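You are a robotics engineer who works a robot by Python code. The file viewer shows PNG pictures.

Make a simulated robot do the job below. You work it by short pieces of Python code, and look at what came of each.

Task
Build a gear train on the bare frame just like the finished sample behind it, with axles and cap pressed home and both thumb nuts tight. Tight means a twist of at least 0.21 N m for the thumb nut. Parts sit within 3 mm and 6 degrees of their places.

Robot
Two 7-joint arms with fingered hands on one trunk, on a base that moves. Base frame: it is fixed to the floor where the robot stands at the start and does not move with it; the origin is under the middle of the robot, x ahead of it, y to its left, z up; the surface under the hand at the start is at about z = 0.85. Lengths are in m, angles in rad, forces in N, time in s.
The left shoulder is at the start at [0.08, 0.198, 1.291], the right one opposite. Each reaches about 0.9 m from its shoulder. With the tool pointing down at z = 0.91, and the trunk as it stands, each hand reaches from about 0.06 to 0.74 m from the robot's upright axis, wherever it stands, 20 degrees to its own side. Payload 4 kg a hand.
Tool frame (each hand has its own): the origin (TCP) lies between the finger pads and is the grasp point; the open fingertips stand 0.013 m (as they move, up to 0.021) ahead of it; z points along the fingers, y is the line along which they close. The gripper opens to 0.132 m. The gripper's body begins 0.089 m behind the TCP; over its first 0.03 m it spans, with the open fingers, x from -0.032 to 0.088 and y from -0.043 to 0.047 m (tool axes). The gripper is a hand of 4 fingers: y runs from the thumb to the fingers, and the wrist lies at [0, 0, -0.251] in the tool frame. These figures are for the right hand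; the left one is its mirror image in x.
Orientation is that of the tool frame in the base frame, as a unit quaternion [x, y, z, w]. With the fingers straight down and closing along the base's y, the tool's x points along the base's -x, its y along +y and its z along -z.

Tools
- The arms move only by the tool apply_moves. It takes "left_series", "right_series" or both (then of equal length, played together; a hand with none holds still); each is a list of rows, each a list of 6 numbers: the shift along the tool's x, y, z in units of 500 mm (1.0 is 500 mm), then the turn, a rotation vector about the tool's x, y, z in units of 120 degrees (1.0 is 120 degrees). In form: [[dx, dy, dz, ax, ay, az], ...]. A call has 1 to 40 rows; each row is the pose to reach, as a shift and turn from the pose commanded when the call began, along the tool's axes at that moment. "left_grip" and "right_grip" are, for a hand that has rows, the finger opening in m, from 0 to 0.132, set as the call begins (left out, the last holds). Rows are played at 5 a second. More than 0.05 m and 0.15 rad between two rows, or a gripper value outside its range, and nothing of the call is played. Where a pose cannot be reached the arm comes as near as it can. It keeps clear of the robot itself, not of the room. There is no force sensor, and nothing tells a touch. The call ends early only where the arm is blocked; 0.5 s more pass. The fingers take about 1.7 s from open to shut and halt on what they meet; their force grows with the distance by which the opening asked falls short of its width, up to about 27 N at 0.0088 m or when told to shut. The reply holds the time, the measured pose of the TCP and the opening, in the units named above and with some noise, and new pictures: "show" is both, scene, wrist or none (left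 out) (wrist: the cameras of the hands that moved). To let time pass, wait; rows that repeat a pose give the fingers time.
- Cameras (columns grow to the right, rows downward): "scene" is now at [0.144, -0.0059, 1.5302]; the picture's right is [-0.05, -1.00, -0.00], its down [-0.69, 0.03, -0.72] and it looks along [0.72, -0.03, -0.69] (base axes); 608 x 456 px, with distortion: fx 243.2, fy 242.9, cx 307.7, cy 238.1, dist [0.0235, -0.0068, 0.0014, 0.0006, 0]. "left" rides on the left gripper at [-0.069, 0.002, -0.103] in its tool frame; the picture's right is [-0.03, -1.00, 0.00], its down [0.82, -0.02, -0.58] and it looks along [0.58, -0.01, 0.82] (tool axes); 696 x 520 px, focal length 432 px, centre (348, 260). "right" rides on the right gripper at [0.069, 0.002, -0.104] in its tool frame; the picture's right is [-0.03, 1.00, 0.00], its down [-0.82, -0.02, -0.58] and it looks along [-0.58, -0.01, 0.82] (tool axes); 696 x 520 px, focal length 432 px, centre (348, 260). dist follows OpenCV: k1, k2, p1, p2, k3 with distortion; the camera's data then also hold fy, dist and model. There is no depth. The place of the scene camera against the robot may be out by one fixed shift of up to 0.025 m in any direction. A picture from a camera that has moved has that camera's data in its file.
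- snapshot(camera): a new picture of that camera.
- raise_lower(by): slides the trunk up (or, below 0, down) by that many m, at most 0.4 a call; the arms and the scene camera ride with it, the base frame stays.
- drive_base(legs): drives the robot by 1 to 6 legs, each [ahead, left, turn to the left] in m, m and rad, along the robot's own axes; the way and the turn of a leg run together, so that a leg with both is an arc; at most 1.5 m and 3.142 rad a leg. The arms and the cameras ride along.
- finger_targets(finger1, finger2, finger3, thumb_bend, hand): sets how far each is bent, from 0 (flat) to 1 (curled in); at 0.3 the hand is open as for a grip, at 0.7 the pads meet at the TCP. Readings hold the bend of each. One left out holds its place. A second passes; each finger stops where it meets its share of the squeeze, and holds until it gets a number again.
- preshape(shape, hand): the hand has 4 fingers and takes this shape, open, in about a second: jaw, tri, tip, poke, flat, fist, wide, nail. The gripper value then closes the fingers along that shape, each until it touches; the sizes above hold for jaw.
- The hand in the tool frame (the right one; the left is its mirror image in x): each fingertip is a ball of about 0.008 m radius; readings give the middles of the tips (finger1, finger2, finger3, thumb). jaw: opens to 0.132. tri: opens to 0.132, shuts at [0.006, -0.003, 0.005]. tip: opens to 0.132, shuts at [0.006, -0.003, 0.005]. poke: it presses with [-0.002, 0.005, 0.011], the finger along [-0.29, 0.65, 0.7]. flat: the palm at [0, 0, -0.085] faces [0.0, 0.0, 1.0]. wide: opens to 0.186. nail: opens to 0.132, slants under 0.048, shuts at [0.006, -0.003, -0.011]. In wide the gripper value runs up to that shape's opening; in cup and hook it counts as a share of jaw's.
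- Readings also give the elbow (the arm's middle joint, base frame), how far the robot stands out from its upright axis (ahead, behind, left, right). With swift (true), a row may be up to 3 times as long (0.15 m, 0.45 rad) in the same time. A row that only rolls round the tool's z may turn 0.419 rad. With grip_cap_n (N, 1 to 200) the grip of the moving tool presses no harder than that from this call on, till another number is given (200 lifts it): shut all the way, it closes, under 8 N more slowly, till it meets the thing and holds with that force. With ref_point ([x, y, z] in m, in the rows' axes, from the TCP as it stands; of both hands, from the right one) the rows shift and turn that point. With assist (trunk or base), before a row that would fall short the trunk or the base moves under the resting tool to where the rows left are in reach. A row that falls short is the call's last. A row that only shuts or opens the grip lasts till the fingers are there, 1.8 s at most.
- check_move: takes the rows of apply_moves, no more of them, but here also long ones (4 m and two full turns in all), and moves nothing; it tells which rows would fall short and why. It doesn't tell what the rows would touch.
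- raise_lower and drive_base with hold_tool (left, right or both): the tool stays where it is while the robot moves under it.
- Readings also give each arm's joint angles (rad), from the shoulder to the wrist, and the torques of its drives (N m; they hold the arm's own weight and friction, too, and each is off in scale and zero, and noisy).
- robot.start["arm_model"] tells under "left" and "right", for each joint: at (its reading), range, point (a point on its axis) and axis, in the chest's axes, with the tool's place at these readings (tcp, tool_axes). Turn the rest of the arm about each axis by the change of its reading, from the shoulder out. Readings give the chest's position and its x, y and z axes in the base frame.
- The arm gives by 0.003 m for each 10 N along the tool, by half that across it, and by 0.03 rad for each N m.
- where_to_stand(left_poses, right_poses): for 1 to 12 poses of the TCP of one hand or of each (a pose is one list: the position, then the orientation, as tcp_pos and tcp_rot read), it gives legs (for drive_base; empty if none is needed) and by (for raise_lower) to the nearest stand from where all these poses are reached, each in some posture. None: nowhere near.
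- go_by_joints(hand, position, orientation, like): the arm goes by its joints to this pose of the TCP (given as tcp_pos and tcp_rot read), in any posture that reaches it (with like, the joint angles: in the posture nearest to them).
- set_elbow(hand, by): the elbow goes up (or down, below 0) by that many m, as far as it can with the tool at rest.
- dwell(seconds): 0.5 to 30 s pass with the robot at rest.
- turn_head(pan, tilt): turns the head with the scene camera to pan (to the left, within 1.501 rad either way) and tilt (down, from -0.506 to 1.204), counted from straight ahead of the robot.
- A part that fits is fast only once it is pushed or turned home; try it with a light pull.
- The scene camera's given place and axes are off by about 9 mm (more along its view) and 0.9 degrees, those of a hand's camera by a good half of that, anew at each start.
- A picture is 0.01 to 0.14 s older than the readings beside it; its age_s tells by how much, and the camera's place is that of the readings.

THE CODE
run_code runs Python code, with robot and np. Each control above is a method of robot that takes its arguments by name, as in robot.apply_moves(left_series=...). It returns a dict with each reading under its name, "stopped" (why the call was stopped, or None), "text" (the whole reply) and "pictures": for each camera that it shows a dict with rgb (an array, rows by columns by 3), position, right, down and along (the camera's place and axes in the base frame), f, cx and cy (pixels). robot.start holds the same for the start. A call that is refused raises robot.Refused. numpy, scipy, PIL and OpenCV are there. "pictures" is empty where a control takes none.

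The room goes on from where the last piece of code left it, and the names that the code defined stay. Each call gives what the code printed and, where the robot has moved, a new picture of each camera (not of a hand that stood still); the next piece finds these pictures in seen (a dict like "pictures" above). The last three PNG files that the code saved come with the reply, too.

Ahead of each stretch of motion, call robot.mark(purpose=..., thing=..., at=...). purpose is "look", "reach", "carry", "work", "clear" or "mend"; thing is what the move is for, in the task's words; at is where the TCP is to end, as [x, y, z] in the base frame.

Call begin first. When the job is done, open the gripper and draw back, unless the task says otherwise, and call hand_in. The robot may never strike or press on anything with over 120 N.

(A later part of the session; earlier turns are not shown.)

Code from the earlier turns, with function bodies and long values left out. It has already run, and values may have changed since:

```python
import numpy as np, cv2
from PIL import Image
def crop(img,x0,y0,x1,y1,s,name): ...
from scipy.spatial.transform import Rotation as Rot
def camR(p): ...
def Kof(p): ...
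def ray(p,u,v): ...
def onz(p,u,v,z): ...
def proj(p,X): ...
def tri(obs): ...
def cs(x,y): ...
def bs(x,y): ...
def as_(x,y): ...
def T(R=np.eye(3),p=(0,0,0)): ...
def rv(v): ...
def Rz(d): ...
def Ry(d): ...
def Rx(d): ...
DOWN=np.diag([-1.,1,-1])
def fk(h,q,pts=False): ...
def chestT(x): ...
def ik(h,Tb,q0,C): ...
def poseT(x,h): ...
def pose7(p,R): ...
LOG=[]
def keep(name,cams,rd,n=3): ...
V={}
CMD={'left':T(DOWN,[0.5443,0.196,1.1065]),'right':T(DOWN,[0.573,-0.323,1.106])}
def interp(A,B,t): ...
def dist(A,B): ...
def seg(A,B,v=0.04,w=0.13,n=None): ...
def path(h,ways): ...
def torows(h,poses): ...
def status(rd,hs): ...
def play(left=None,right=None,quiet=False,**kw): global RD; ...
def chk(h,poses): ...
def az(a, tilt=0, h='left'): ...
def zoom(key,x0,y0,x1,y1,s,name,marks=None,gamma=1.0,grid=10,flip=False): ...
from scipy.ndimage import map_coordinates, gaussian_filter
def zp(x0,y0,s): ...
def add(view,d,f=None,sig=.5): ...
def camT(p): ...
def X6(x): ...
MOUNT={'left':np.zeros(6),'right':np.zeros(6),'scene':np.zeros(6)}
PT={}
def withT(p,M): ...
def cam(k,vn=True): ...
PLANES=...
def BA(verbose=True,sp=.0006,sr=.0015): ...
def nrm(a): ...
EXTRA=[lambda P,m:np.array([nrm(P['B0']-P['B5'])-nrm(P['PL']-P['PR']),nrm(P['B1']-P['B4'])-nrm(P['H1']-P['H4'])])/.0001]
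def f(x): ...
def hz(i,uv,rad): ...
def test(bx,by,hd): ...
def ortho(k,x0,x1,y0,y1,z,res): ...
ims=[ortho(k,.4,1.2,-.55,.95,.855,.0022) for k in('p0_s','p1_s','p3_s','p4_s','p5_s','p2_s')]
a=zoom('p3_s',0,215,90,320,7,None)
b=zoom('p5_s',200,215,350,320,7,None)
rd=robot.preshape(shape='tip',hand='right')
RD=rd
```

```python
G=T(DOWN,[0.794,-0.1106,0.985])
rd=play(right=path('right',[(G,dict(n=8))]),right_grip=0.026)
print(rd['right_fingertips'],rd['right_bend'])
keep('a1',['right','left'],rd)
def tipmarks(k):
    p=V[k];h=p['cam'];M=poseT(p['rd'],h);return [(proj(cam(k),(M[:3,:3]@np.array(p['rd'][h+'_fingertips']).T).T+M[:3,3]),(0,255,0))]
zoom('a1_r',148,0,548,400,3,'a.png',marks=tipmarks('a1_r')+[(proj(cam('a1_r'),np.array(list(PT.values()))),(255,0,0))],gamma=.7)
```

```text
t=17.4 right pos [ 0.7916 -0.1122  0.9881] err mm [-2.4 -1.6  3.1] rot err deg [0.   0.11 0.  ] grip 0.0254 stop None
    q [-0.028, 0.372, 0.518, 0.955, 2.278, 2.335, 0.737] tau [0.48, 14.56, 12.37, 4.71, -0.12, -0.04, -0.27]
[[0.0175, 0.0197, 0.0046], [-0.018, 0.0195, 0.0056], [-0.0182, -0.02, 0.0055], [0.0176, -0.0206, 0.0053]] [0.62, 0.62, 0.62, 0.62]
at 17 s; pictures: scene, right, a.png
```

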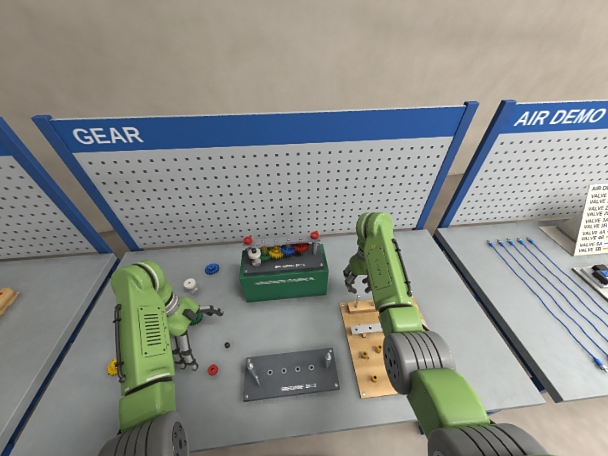

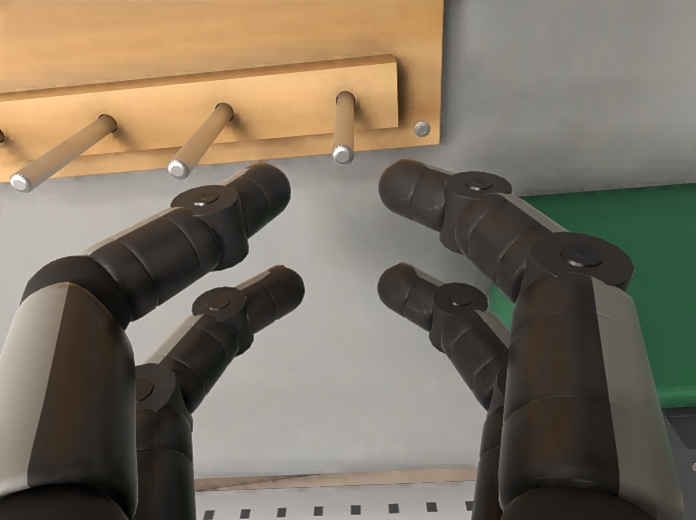

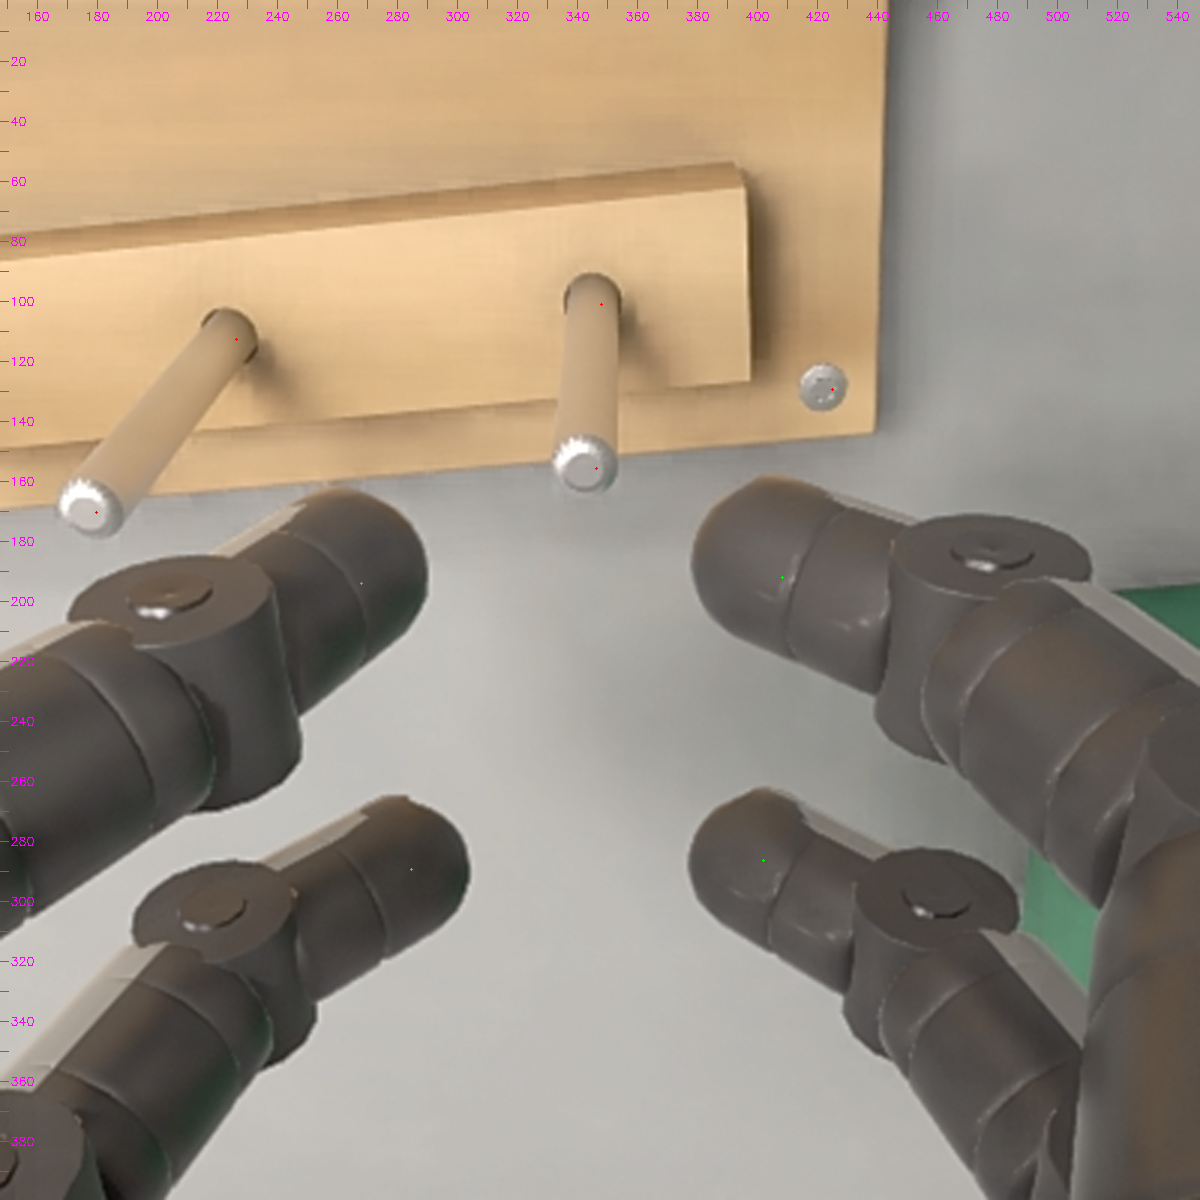

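```python
def nominal():
    global NOM
    NOM={}
    for h in('left','right'):
        Ms=[np.linalg.inv(poseT(p['rd'],h))@camT(p) for p in V.values() if p['cam']==h]
        NOM[h]=T(Rot.from_matrix([m[:3,:3] for m in Ms]).mean().as_matrix(),np.mean([m[:3,3] for m in Ms],0))
nominal();print(NOM)
NOM['left'][:3,3]=[-.0693,.002,-.1033];NOM['right'][:3,3]=[.0688,.0018,-.1040]
def camtool(h,mo=None): return NOM[h]@X6((mo or MOUNT)[h])
def tcam(k): # the picture as a camera in its tool frame
    return withT(V[k],camtool(V[k]['cam']))
def toolT(k): return camT(cam(k))@np.linalg.inv(camtool(V[k]['cam']))
def gray(k): return V[k]['rgb'].astype(float).mean(2)
def edge1d(img,p,n,L=5,sign=0,step=.25):
    t=np.arange(-L,L+1e-6,step);tang=np.array([-n[1],n[0]])
    chans=[img] if img.ndim==2 else [img[...,i] for i in range(3)]
    G=[]
    for ch in chans:
        v=np.mean([map_coordinates(ch,[p[1]+t*n[1]+o*tang[1],p[0]+t*n[0]+o*tang[0]],order=1,mode='nearest') for o in(-1,0,1)],0)
        G.append(np.gradient(gaussian_filter(v,.7/step),step))
    G=np.array(G);g=np.linalg.norm(G,axis=0) if sign==0 else G.mean(0)*sign
    i=np.argmax(g[2:-2])+2;d=g[i-1]-2*g[i]+g[i+1];off=.5*(g[i-1]-g[i+1])/d if d<0 else 0
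    return p+(t[i]+np.clip(off,-1,1)*step)*n,g[i]
RB=.0075
def tips_nom(k):
    h=V[k]['cam'];t=np.array(V[k]['rd'][h+'_fingertips']);w=V[k]['rd'][h+'_grip_width']
    return np.array([[np.sign(a[0])*.018,np.sign(a[1])*np.abs(t[:,1]).mean(),.005] for a in t])
def tip_edges(k,L=7):
    c=tcam(k);g=gray(k);out=[]
    for tp in tips_nom(k):
        u=proj(c,tp)[0];d=tp-c['position'];D=nrm(d);d/=D
        e1=c['right']-d*(c['right']@d);e1/=nrm(e1);e2=np.cross(d,e1)
        side=-np.sign(u[0]-340);E=[]
        for a in np.radians(np.arange(-75,16,8)):
            q=proj(c,tp+RB*(side*np.cos(a)*e1+np.sin(a)*e2))[0];n=(q-u)/nrm(q-u)
            p,s_=edge1d(g,q,n,L,sign=1)
            if s_>5: E.append(p)
        out.append((tp,np.array(E)))
    return out
TE={k:tip_edges(k) for k in('a1_r','p5_r','p2_l','p3_l','p5_l')}
def tipres(k,mo=None):
    h=V[k]['cam'];c=withT(V[k],camtool(h,mo));r=[]
    for tp,E in TE[k]:
        if len(E)==0: continue
        n=np.c_[(E[:,0]-c['cx'])/c['f'],(E[:,1]-c['cy'])/c['f'],np.ones(len(E))]@camR(c).T;n/=np.linalg.norm(n,axis=1)[:,None]
        r.append(np.linalg.norm(np.cross(n,tp-c['position']),axis=1)-RB)
    return r
for k in TE: print(k,[np.round(x*1000,1)[::2] for x in tipres(k)])
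zoom('a1_r',220,140,460,330,5,'a.png',marks=[(e,(0,255,0)) for _,e in TE['a1_r']],gamma=.7)
zoom('p5_l',0,120,696,340,2,'b.png',marks=[(e,(0,255,0)) for _,e in TE['p5_l'] if len(e)],gamma=.7)
```

```text
{'left': array([[-0.0262,  0.8159,  0.5776, -0.0697],
       [-0.9997, -0.0212, -0.0153,  0.0019],
       [-0.0003, -0.5778,  0.8162, -0.1039],
       [ 0.    ,  0.    ,  0.    ,  1.    ]]), 'right': array([[-0.027 , -0.8158, -0.5777,  0.0691],
       [ 0.9996, -0.0231, -0.0142,  0.0017],
       [-0.0018, -0.5779,  0.8161, -0.1047],
       [ 0.    ,  0.    ,  0.    ,  1.    ]])}
a1_r [array([0.6, 0.4, 0.6, 0.9, 1. , 1.1]), array([ 0. , -0.1,  0.3,  0.5,  0.8,  1.1]), array([-0.5, -0.6, -0.6, -0.6, -0.6, -0.4]), array([-0.5, -0.7, -0.9, -1.1, -1.3, -1.3])]
p5_r [array([0.3, 0.6, 0.8, 1. , 1.1, 1.2]), array([-0.4,  0. ,  0.4,  0.8,  1.1,  1.3]), array([-0. ,  0. ,  0.1,  0.2,  0.3,  0.3]), array([0.3, 0.2, 0.1, 0.1, 0.2, 0. ])]
p2_l [array([0.8, 0.8, 0.7, 0.7, 0.6, 0.3]), array([0.4, 0.5, 0.4, 0.6, 0.4, 0.4]), array([0.4, 0.5, 0.6, 0.8, 0.8, 0.8]), array([0.9, 1. , 1. , 1. , 0.9, 0.6])]
p3_l [array([0.8, 0.8, 0.8, 0.8, 0.6, 0.4]), array([0.2, 0.4, 0.5, 0.5, 0.5, 0.4]), array([0.2, 0.6, 0.7, 0.9, 0.8]), array([0.9, 0.8, 0.9, 1. , 0.9, 0.7])]
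p5_l [array([0.8, 0.8, 0.8, 0.7, 0.6, 0.4]), array([0.4, 0.5, 0.5, 0.6, 0.5, 0.5]), array([0.4, 0.6, 0.7, 0.8, 0.8, 0.8]), array([0.9, 1. , 1. , 1. , 0.9, 0.7])]
at 17 s; pictures: a.png, b.png
```

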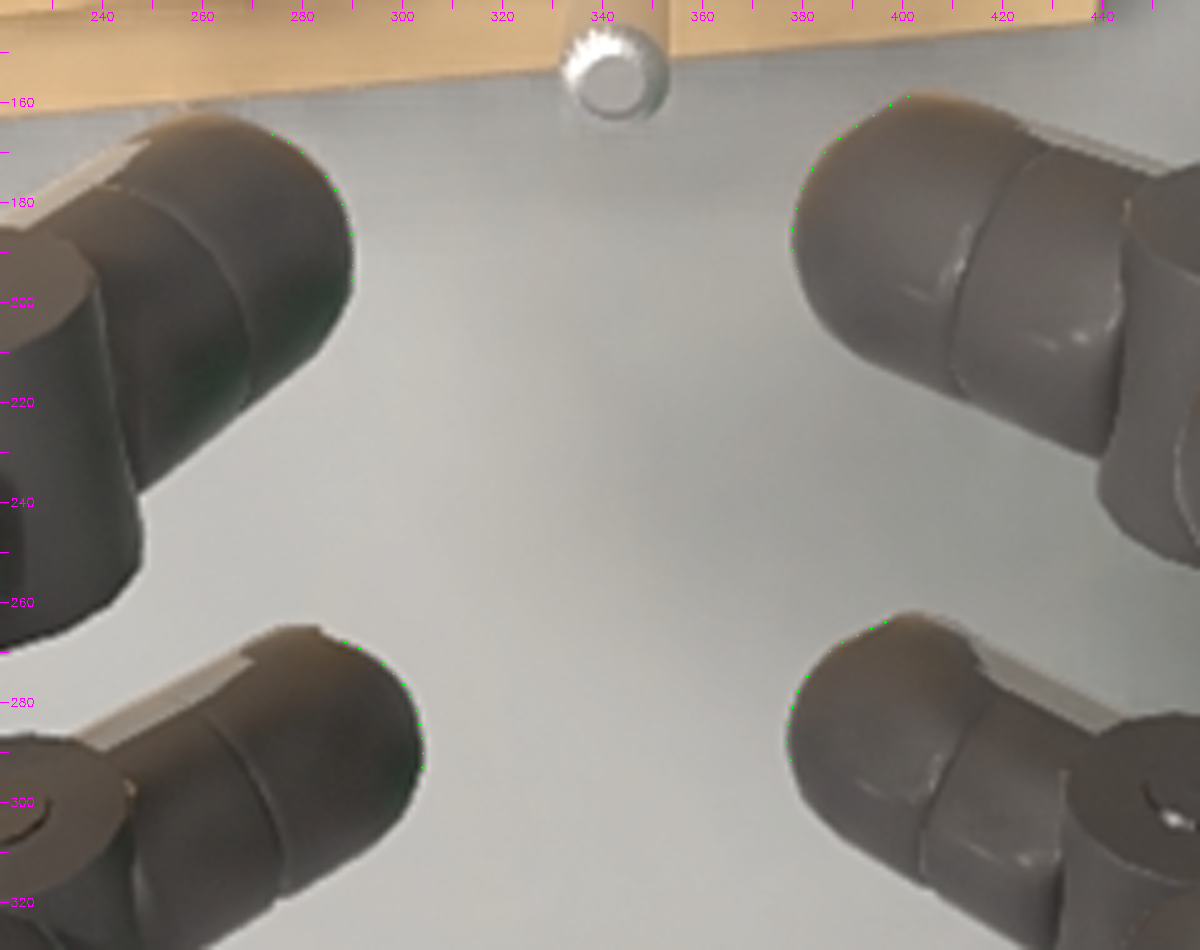

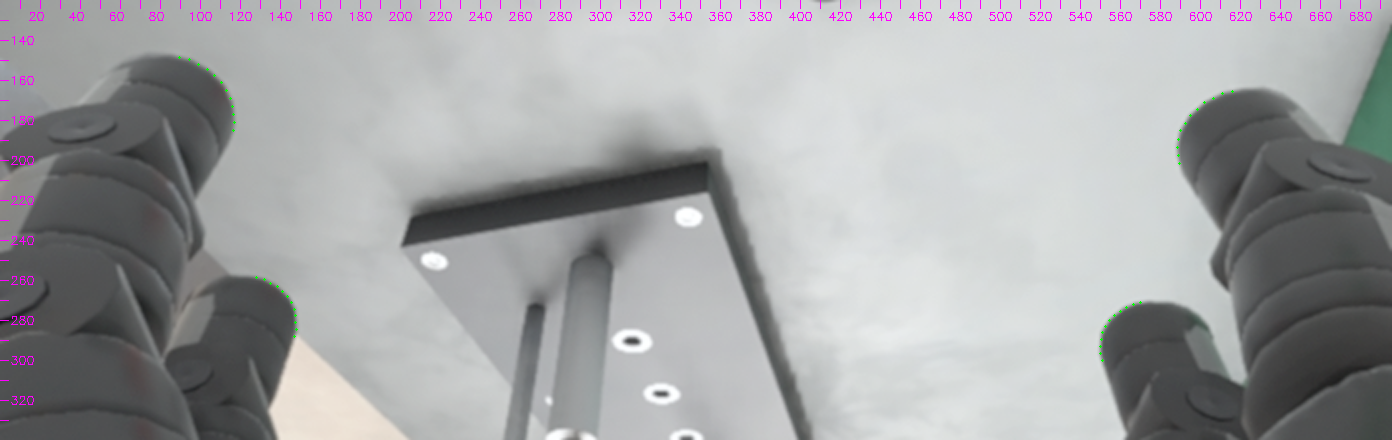

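```python
TE.pop('p3_l');TE.pop('p2_l')
def tipE(P,mo):
    r=np.concatenate([np.concatenate(tipres(k,mo)) for k in TE]);return (r-r.mean())/.0007
EXTRA=EXTRA[:1]+[tipE]
add('a1_r',dict(X1=(583,466),X2=(88,509),K1=(592,302),K2=(229,337),Bbl=(823,387)),zp(148,0,3))
BA(verbose=['H1','H2','H3','H4','PL','PIN','Bfl','X1','X2','X3','X4','K1'])
for k in TE: print(k,[np.round(x*1000,1)[::2] for x in tipres(k)])
def intool(k,X): return (np.linalg.inv(toolT(k))@np.r_[X,1])[:3]
print('tool est',toolT('a1_r')[:3,3],'CMD',CMD['right'][:3,3]);print('X1 in tool',intool('a1_r',PT['X1']),intool('a1_r',PT['K1']))
```

```text
left [-1.2 -1.  -1.4 -7.9 -0.  -5.8] +- [0.3 0.3 0.4 1.4 1.6 1.2]
right [  4.6  -1.9  -5.9  -3.6 -11.6  -1.7] +- [0.4 0.4 0.4 2.5 2.5 1.6]
scene [-11.5   6.2   6.3 -12.8  -4.2   2.1] +- [4.7 4.6 1.9 5.9 5.5 2.8]
a1_r rms 0.05 worst Bbl [0.1 0.1] vn [ 0.4  0.3  0.  -0.5  0.5  0.2]
p0_l rms 0.21 worst PL [-0.3 -0.4] vn [-0.3 -0.4  0.  -0.2 -0.6 -0.1]
p0_r rms 0.17 worst K4 [-0.7  0.3] vn [ 0.2  0.  -0.3 -0.1  0.5  0.2]
p0_s rms 0.24 worst PR [-0.3 -0.9] vn [-0.   0.   0.  -0.2 -0.1  0. ]
p1_l rms 0.25 worst PL [0.4 0.6] vn [0.5 0.2 0.2 0.1 1.1 0.4]
p1_r rms 0.17 worst Bbr [-0.5  0.1] vn [-0.2  0.1 -0.2 -0.5 -0.7  0.1]
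p2_l rms 0.15 worst Bbl [-0.5  0.2] vn [-0.5  0.5  0.3 -0.4 -2.  -0. ]
p3_l rms 0.20 worst Bbl [-0.1  0.3] vn [-0.1  0.2  0.1 -0.5 -0.1 -0.3]
p4_l rms 0.26 worst Ffr [0.6 0.1] vn [ 0.2 -0.2 -0.1  0.1  0.6 -0.2]
p5_l rms 0.13 worst PL [-0.3 -0.2] vn [-0.1 -0.3 -0.1  0.   0.3  0.3]
p5_r rms 0.13 worst K4 [ 0.4 -0.1] vn [-0.1 -0.1  0.3  0.3  0.2  0. ]
Bfl [ 0.5196 -0.0858  0.859 ] [0.8 1.1 0.8]
H1 [0.5833 0.1801 0.8669] [0.4 0.4 0.7]
H2 [0.5858 0.1392 0.8668] [0.4 0.4 0.7]
H3 [0.5883 0.0984 0.8669] [0.4 0.5 0.7]
H4 [0.5908 0.0574 0.8668] [0.4 0.6 0.7]
K1 [ 0.7758 -0.1109  0.8814] [0.6 0.5 0.8]
PIN [0.5523 0.2068 0.9374] [0.3 0.4 0.6]
PL [0.5801 0.2262 0.9578] [0.3 0.4 0.6]
X1 [ 0.7758 -0.1109  0.9502] [0.5 0.4 0.6]
X2 [ 0.7795 -0.1709  0.9502] [0.5 0.5 0.6]
X3 [ 0.783  -0.2306  0.9502] [0.6 0.5 0.6]
X4 [ 0.7867 -0.2903  0.9502] [0.7 0.5 0.6]
a1_r [array([0.8, 0.3, 0.2, 0.2, 0.2, 0.1]), array([ 0.1, -0.3, -0.2, -0.1, -0. ,  0.2]), array([-0.1, -0.1,  0. ,  0.1,  0.1,  0.3]), array([ 0.2,  0. , -0.1, -0.3, -0.5, -0.5])]
p5_r [array([0.5, 0.5, 0.4, 0.3, 0.2, 0.1]), array([-0.3, -0.2, -0.1,  0.1,  0.2,  0.3]), array([0.1, 0.2, 0.2, 0.3, 0.4, 0.4]), array([0.8, 0.6, 0.5, 0.4, 0.4, 0.1])]
p5_l [array([0.5, 0.4, 0.4, 0.3, 0.2, 0.2]), array([-0.2, -0.1, -0. ,  0.2,  0.2,  0.3]), array([-0.3, -0.1, -0. ,  0.2,  0.3,  0.5]), array([0.3, 0.3, 0.3, 0.3, 0.3, 0.2])]
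tool est [ 0.791  -0.1121  0.9885] CMD [ 0.794  -0.1106  0.985 ]
X1 in tool [0.0152 0.0013 0.0383] [0.0152 0.0013 0.1071]
at 17 s; pictures: none, as the robot has not moved
```

```python
print(toolT('p5_r')[:3,3])
G=T(DOWN,[0.7945,-0.1105,0.940])
rd=play(right=path('right',[(G,dict(n=4))]),right_grip=0.018)
keep('a2',['right'],rd)
print('tool est',toolT('a2_r')[:3,3]);print('X1 in tool',intool('a2_r',PT['X1']),intool('a2_r',PT['K1']))
def allpts(k): return [(proj(cam(k),np.array(list(PT.values()))),(255,0,0))]
zoom('a2_r',148,0,548,400,3,'a.png',marks=allpts('a2_r'),gamma=.7)
```

```text
[ 0.7664 -0.2516  1.1064]
t=18.7 right pos [ 0.7909 -0.111   0.9432] err mm [-3.6 -0.5  3.2] rot err deg [0.   0.11 0.  ] grip 0.0182 stop None
    q [-0.03, 0.403, 0.391, 0.941, 2.393, 2.155, 0.852] tau [1.13, 14.39, 12.35, 5.1, -0.08, -0.06, -0.22]
tool est [ 0.7915 -0.1117  0.9426]
X1 in tool [ 0.0157  0.0008 -0.0076] [0.0156 0.001  0.0613]
at 19 s; pictures: scene, right, a.png
```

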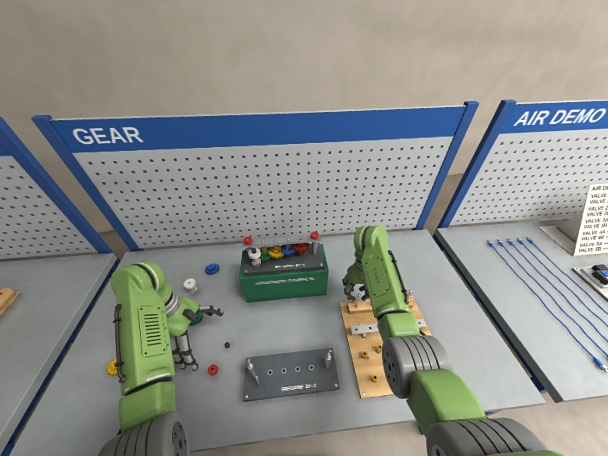

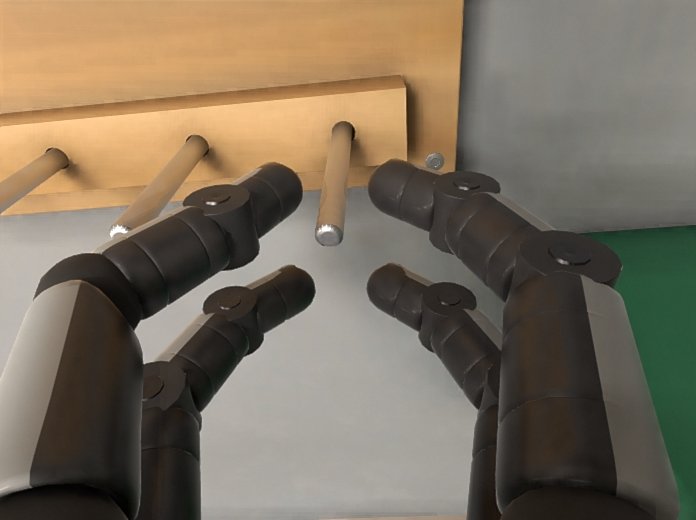

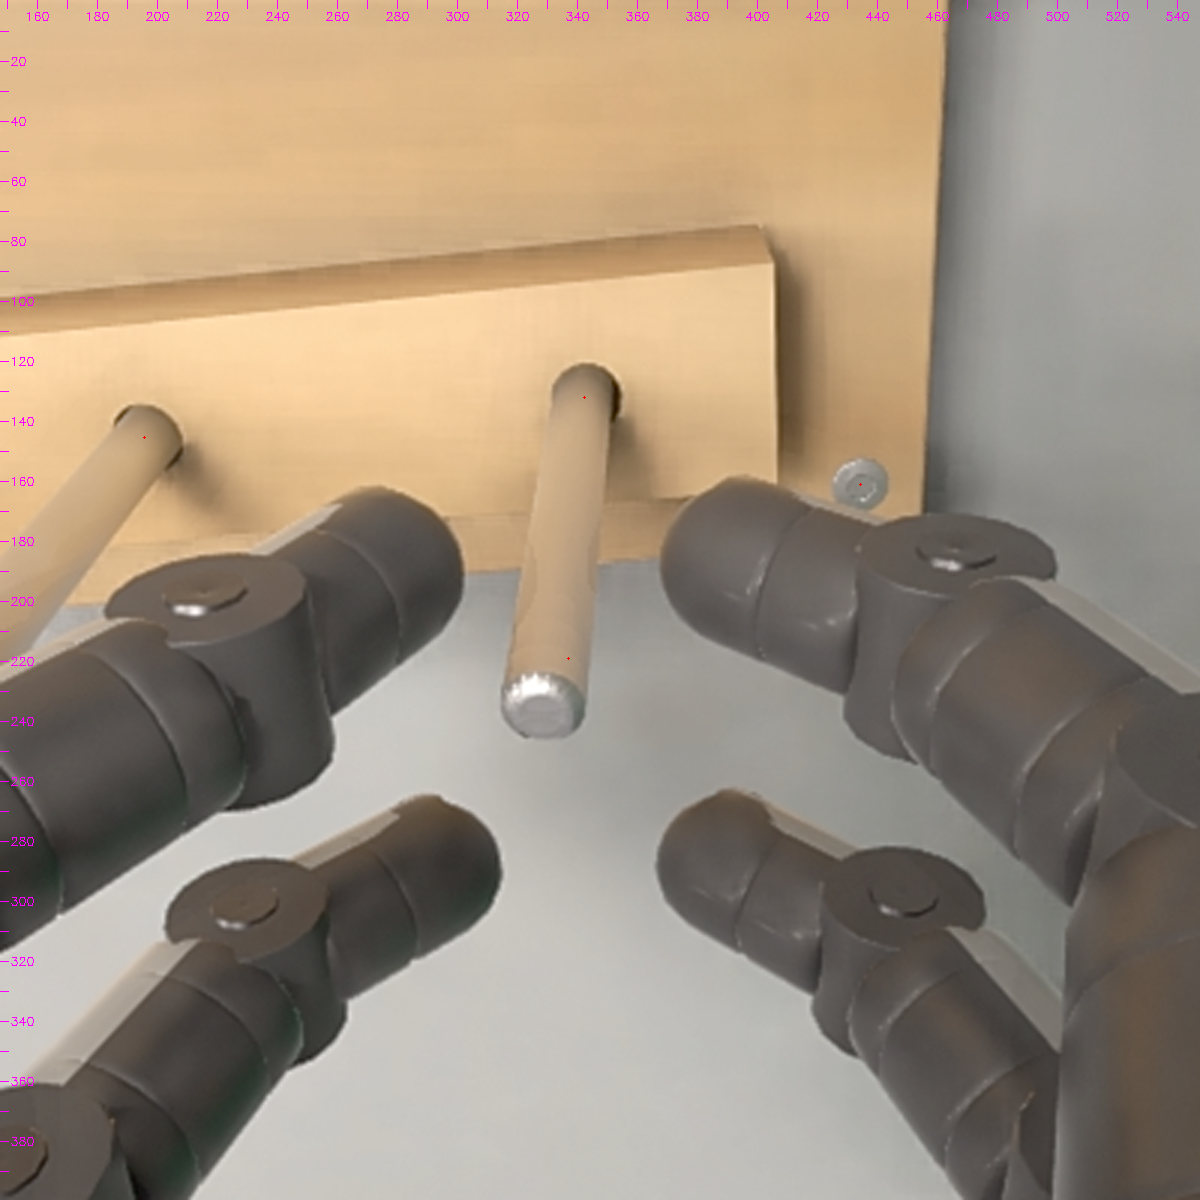

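```python
f=zp(148,0,3)
add('a2_r',dict(K1=(587,396),K2=(148,437),Bbl=(860,483)),f)
BA(verbose=['X1','K1'])
c=cam('a2_r');top=onz(c,*f(543,710),.950);print('top now',top,'was',PT['X1'],'in tool',intool('a2_r',top))
print('X2 pred',proj(c,PT['X2']))
print('tool est',toolT('a2_r')[:3,3])
zoom('a2_r',80,100,400,280,4,'a.png',marks=allpts('a2_r'),gamma=.7)
```

```text
left [-1.2 -1.  -1.4 -7.9 -0.1 -5.9] +- [0.3 0.3 0.4 1.4 1.6 1.2]
right [  4.6  -1.9  -5.9  -3.6 -11.5  -1.7] +- [0.4 0.4 0.4 2.4 2.4 1.6]
scene [-11.4   6.2   6.3 -12.8  -4.3   2.2] +- [4.7 4.6 1.9 5.9 5.5 2.8]
a1_r rms 0.08 worst K2 [0.2 0.1] vn [ 0.4  0.3  0.2 -0.5  0.5  0.1]
a2_r rms 0.12 worst Bbl [0.2 0.1] vn [-0.2  0.1 -0.3 -0.1 -0.2  0.1]
p0_l rms 0.21 worst PL [-0.3 -0.5] vn [-0.4 -0.4  0.  -0.3 -0.6 -0.1]
p0_r rms 0.17 worst K4 [-0.7  0.2] vn [ 0.3  0.  -0.3 -0.1  0.5  0.2]
p0_s rms 0.24 worst PR [-0.3 -0.9] vn [-0.   0.   0.  -0.2 -0.1  0. ]
p1_l rms 0.25 worst PL [0.4 0.6] vn [0.5 0.2 0.2 0.1 1.  0.3]
p1_r rms 0.18 worst Bbr [-0.5  0.1] vn [-0.1  0.1 -0.2 -0.5 -0.7  0.1]
p2_l rms 0.15 worst Bbl [-0.6  0.2] vn [-0.5  0.5  0.3 -0.4 -2.  -0.1]
p3_l rms 0.18 worst Bbl [-0.1  0.2] vn [-0.1  0.2  0.1 -0.4 -0.  -0.3]
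p4_l rms 0.27 worst Ffr [0.6 0.1] vn [ 0.2 -0.2 -0.1  0.1  0.6 -0.2]
p5_l rms 0.13 worst PL [-0.3 -0.2] vn [-0.1 -0.3 -0.1  0.1  0.3  0.3]
p5_r rms 0.13 worst K4 [ 0.4 -0.1] vn [-0.1 -0.1  0.3  0.2  0.2  0. ]
K1 [ 0.7758 -0.1107  0.8812] [0.5 0.4 0.8]
X1 [ 0.7758 -0.1108  0.9502] [0.5 0.4 0.6]
top now [ 0.7814 -0.1136  0.95  ] was [ 0.7758 -0.1108  0.9502] in tool [ 0.01   -0.0017 -0.007 ]
X2 pred [[121.6854 235.412 ]]
tool est [ 0.7914 -0.1119  0.9429]
at 19 s; pictures: a.png
```

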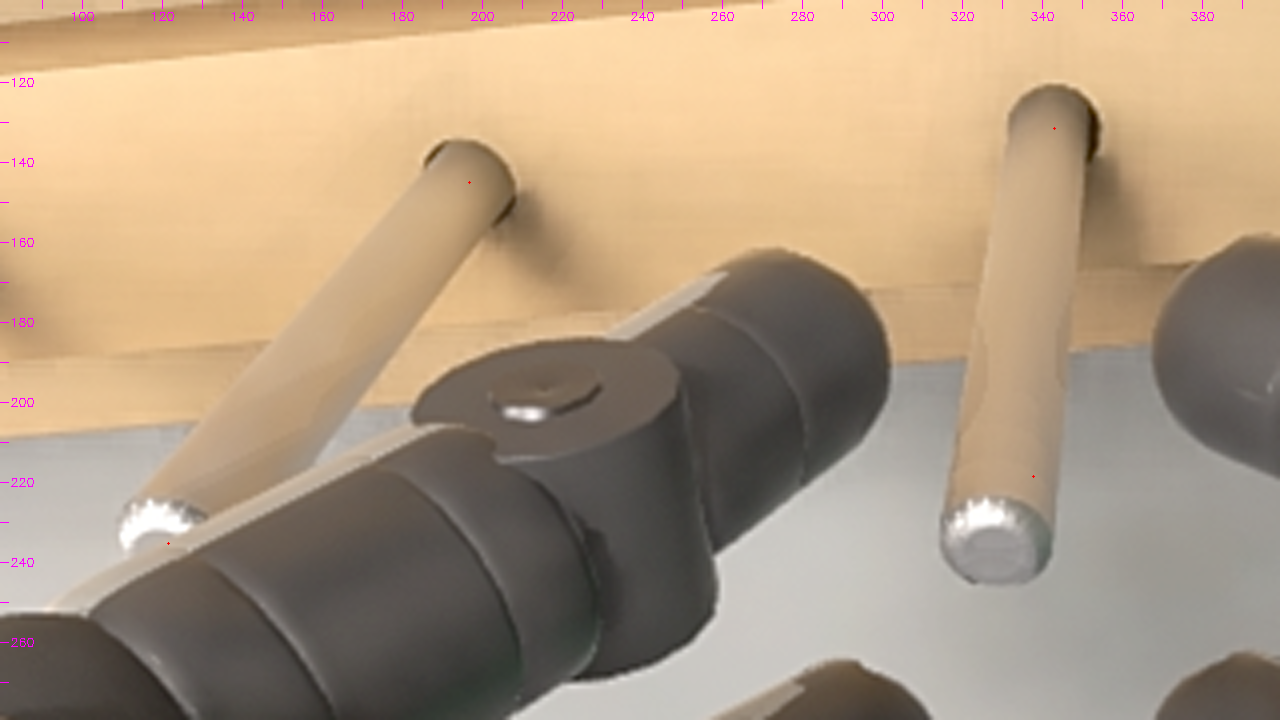

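```python
def shifted(h,d,R=None):
    M=CMD[h].copy();M[:3,3]+=np.array(d,float)
    if R is not None: M[:3,:3]=R@M[:3,:3]
    return M
def hold(h,n=1): return [CMD[h].copy() for i in range(n)]
rd=play(right=path('right',[(shifted('right',[.007,-.0008,-.002]),dict(n=2))]))
keep('a3',['right'],rd)
c=tcam('a3_r')
print('tool est',toolT('a3_r')[:3,3])
zoom('a3_r',240,100,440,300,5,'a.png',marks=allpts('a3_r')+[(proj(c,[[.018,0,z] for z in np.arange(-.009,.06,.002)]),(0,255,0))],gamma=.7)
```

```text
t=19.4 right pos [ 0.7986 -0.1139  0.9403] err mm [-2.9 -2.6  2.3] rot err deg [0.   0.11 0.  ] grip 0.0181 stop None
    q [-0.024, 0.44, 0.365, 0.911, 2.412, 2.124, 0.866] tau [0.58, 14.1, 12.24, 5.31, -0.08, 0.04, -0.2]
tool est [ 0.7981 -0.1136  0.9412]
at 19 s; pictures: scene, right, a.png
```

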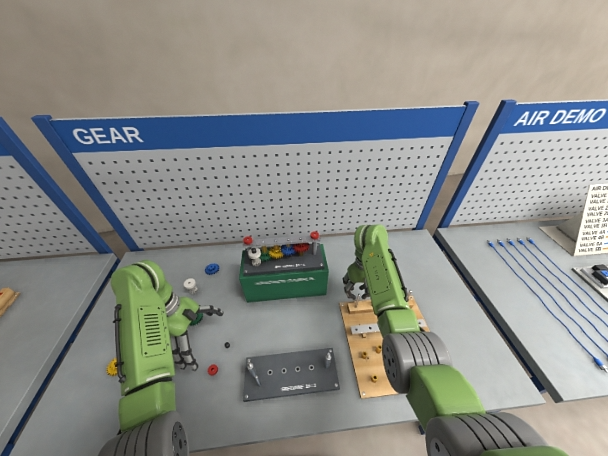

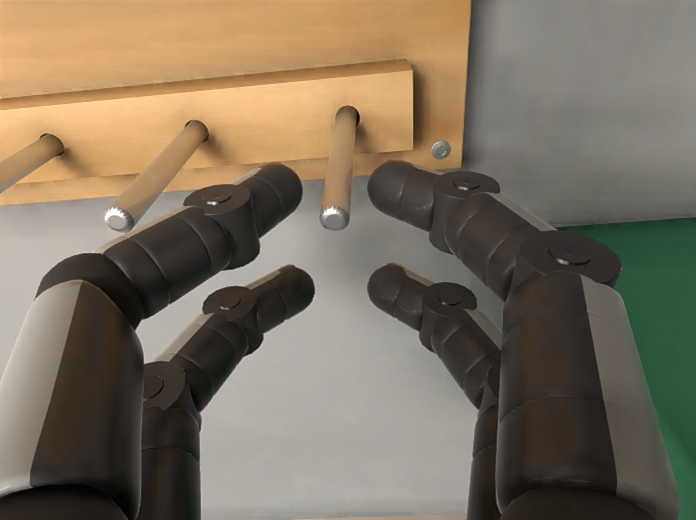

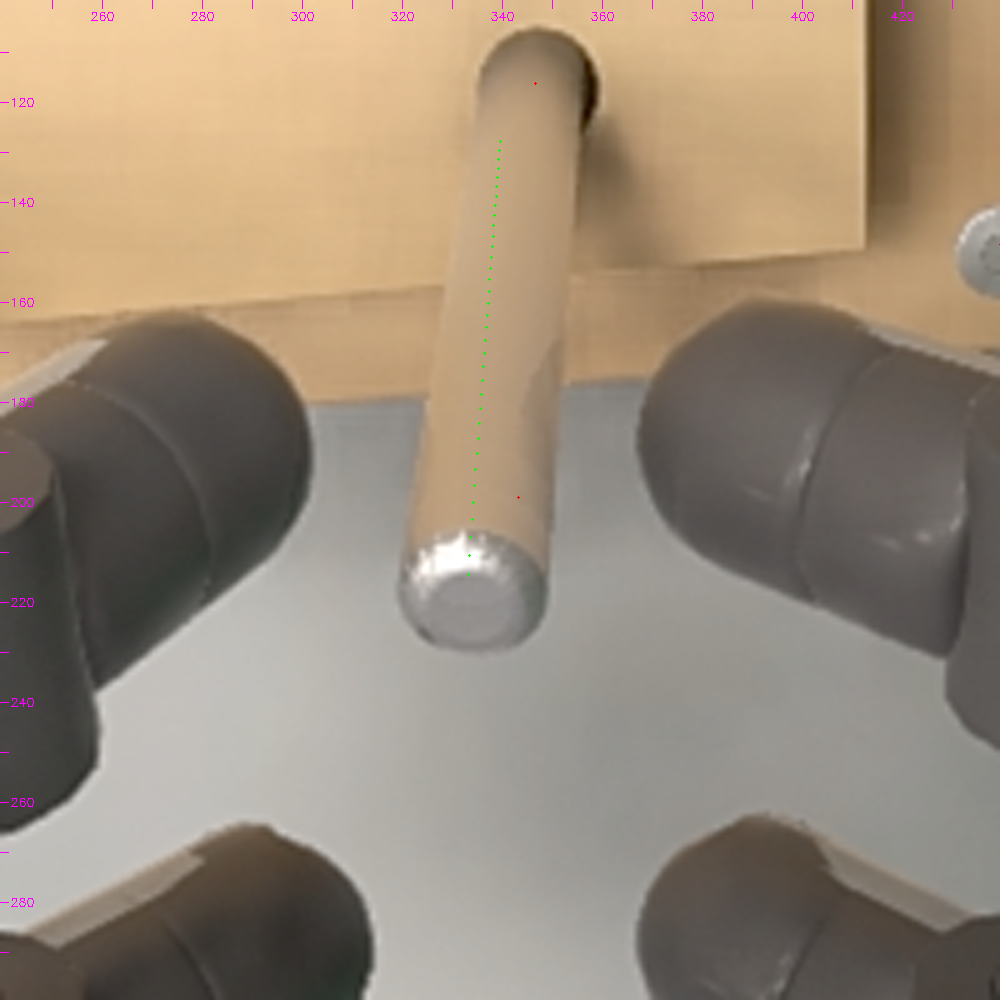

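```python
rd=play(right=path('right',[(shifted('right',[.001,0.0005,0]),dict(n=1))]),right_grip=0.0)
print(rd['right_fingertips'],rd['right_bend'])
keep('a4',['right'],rd)
print('tool est',toolT('a4_r')[:3,3])
zoom('a4_r',240,100,440,300,5,'a.png',marks=allpts('a4_r')+[(proj(c,[[.018,0,z] for z in np.arange(-.009,.06,.002)]),(0,255,0))],gamma=.7)
```

```text
t=20.1 right pos [ 0.8004 -0.1112  0.9412] err mm [-2.1 -0.4  3.2] rot err deg [0.   0.11 0.  ] grip 0.004 stop None
    q [-0.028, 0.449, 0.358, 0.904, 2.414, 2.119, 0.871] tau [0.23, 14.81, 12.13, 5.16, -0.12, 0.0, -0.23]
[[0.0185, 0.0107, 0.0062], [-0.0176, 0.0094, 0.0049], [-0.0175, -0.0103, 0.0055], [0.0178, -0.0112, 0.0056]] [0.68, 0.69, 0.69, 0.69]
tool est [ 0.7986 -0.1118  0.9401]
at 20 s; pictures: scene, right, a.png
```

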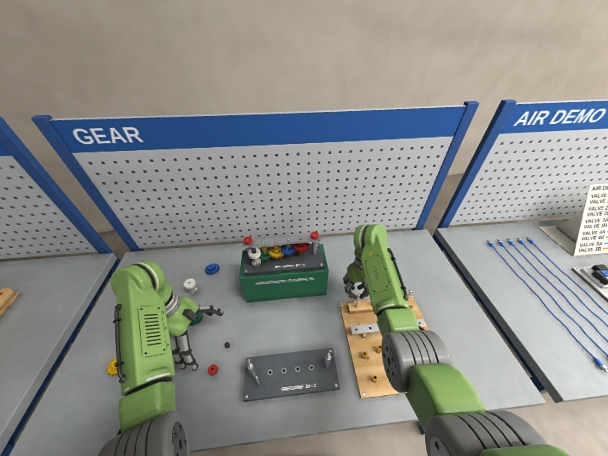

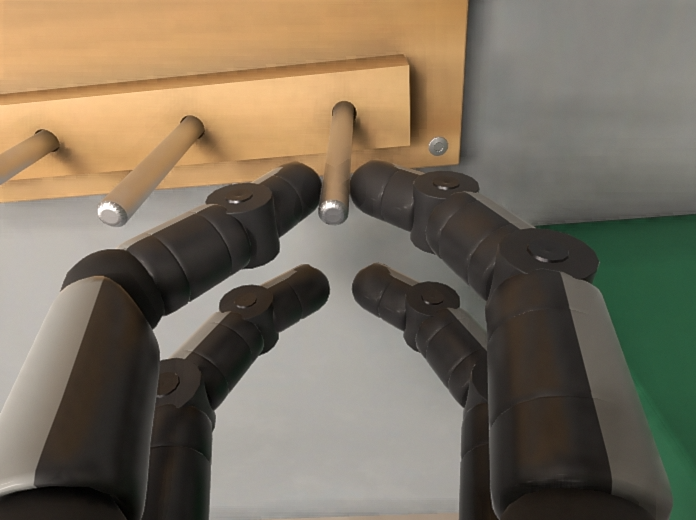

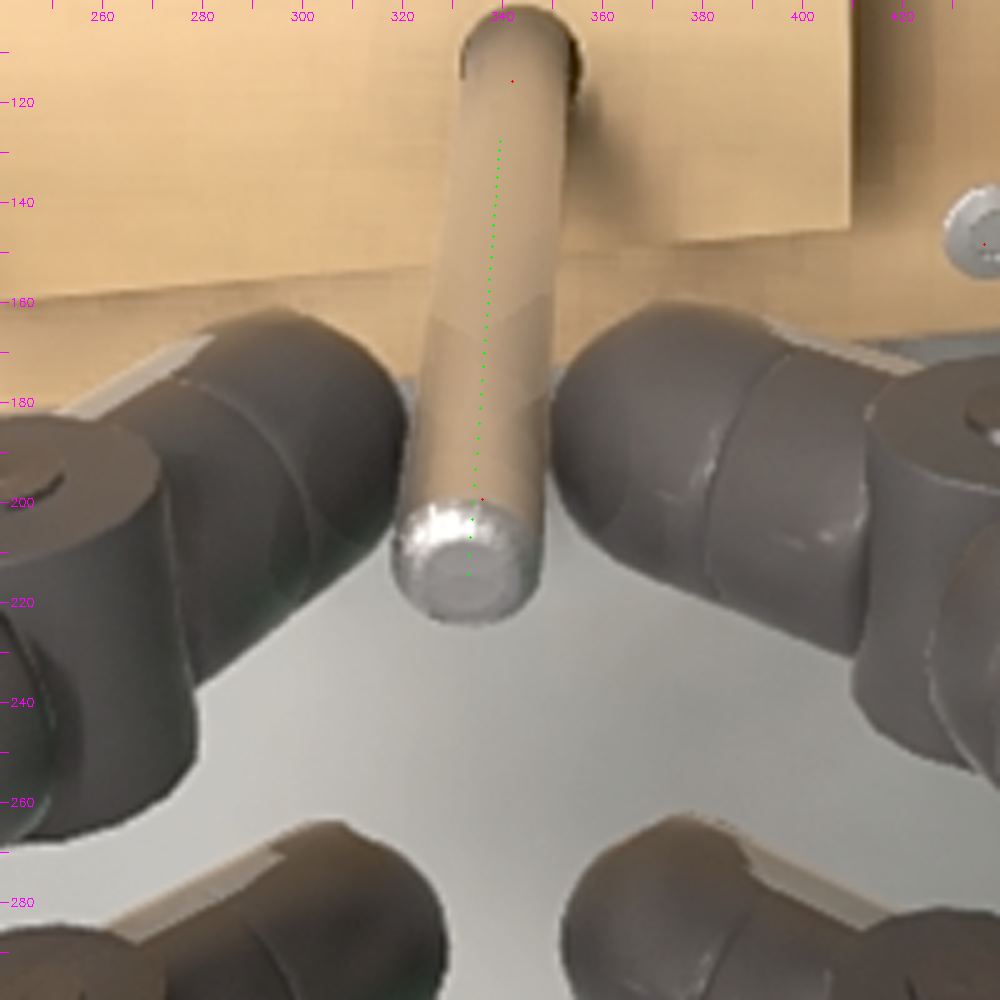

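```python
robot.mark(purpose='carry',thing='axle',at=[0.601,0.18,0.94])
A=shifted('right',[-.006,.001,0]);B=A.copy();B[2,3]+=.035
OFF=np.array([-.0028,-.0012,.003])
G=T(DOWN,np.array([.5833+.018,.1801,.972])-OFF)
M=B.copy();M[:3,3]+=[-.02,.03,.012]
M2=G.copy();M2[:3,3]+=[.045,-.04,.012]
pp=path('right',[(A,dict(n=2)),(B,dict(n=3)),(M,dict(n=2)),(M2,dict(v=.04)),(G,dict(n=3))]);chk('right',pp)
rd=play(right=pp);print(rd['right_fingertips'])
keep('a5',['right','left'],rd)
zoom('a5_r',140,0,540,300,3,'a.png',marks=allpts('a5_r')+[(proj(c,[[.018,0,z] for z in np.arange(-.009,.084,.002)]),(0,255,0))],gamma=.8)
zoom('a5_l',200,200,440,440,5,'b.png',marks=allpts('a5_l'))
```

```text
every row is in reach
right fingertips at the last pose, as now bent (base frame): [[0.584, 0.191, 0.966], [0.62, 0.19, 0.967], [0.62, 0.17, 0.967], [0.584, 0.17, 0.966]]
t=24.0 right pos [0.6023 0.1809 0.9724] err mm [-1.8 -0.4  3.4] rot err deg [0. 0. 0.] grip 0.0015 stop None
    q [-0.75, 0.12, 0.536, 1.279, 2.149, 2.508, 1.33] tau [0.72, 11.4, 11.63, 5.05, -0.09, -0.04, -0.2]
[[0.0178, 0.0087, 0.0052], [-0.0178, 0.0049, 0.0039], [-0.018, -0.0051, 0.0044], [0.0178, -0.0079, 0.0047]]
at 24 s; pictures: scene, right, a.png, b.png
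```

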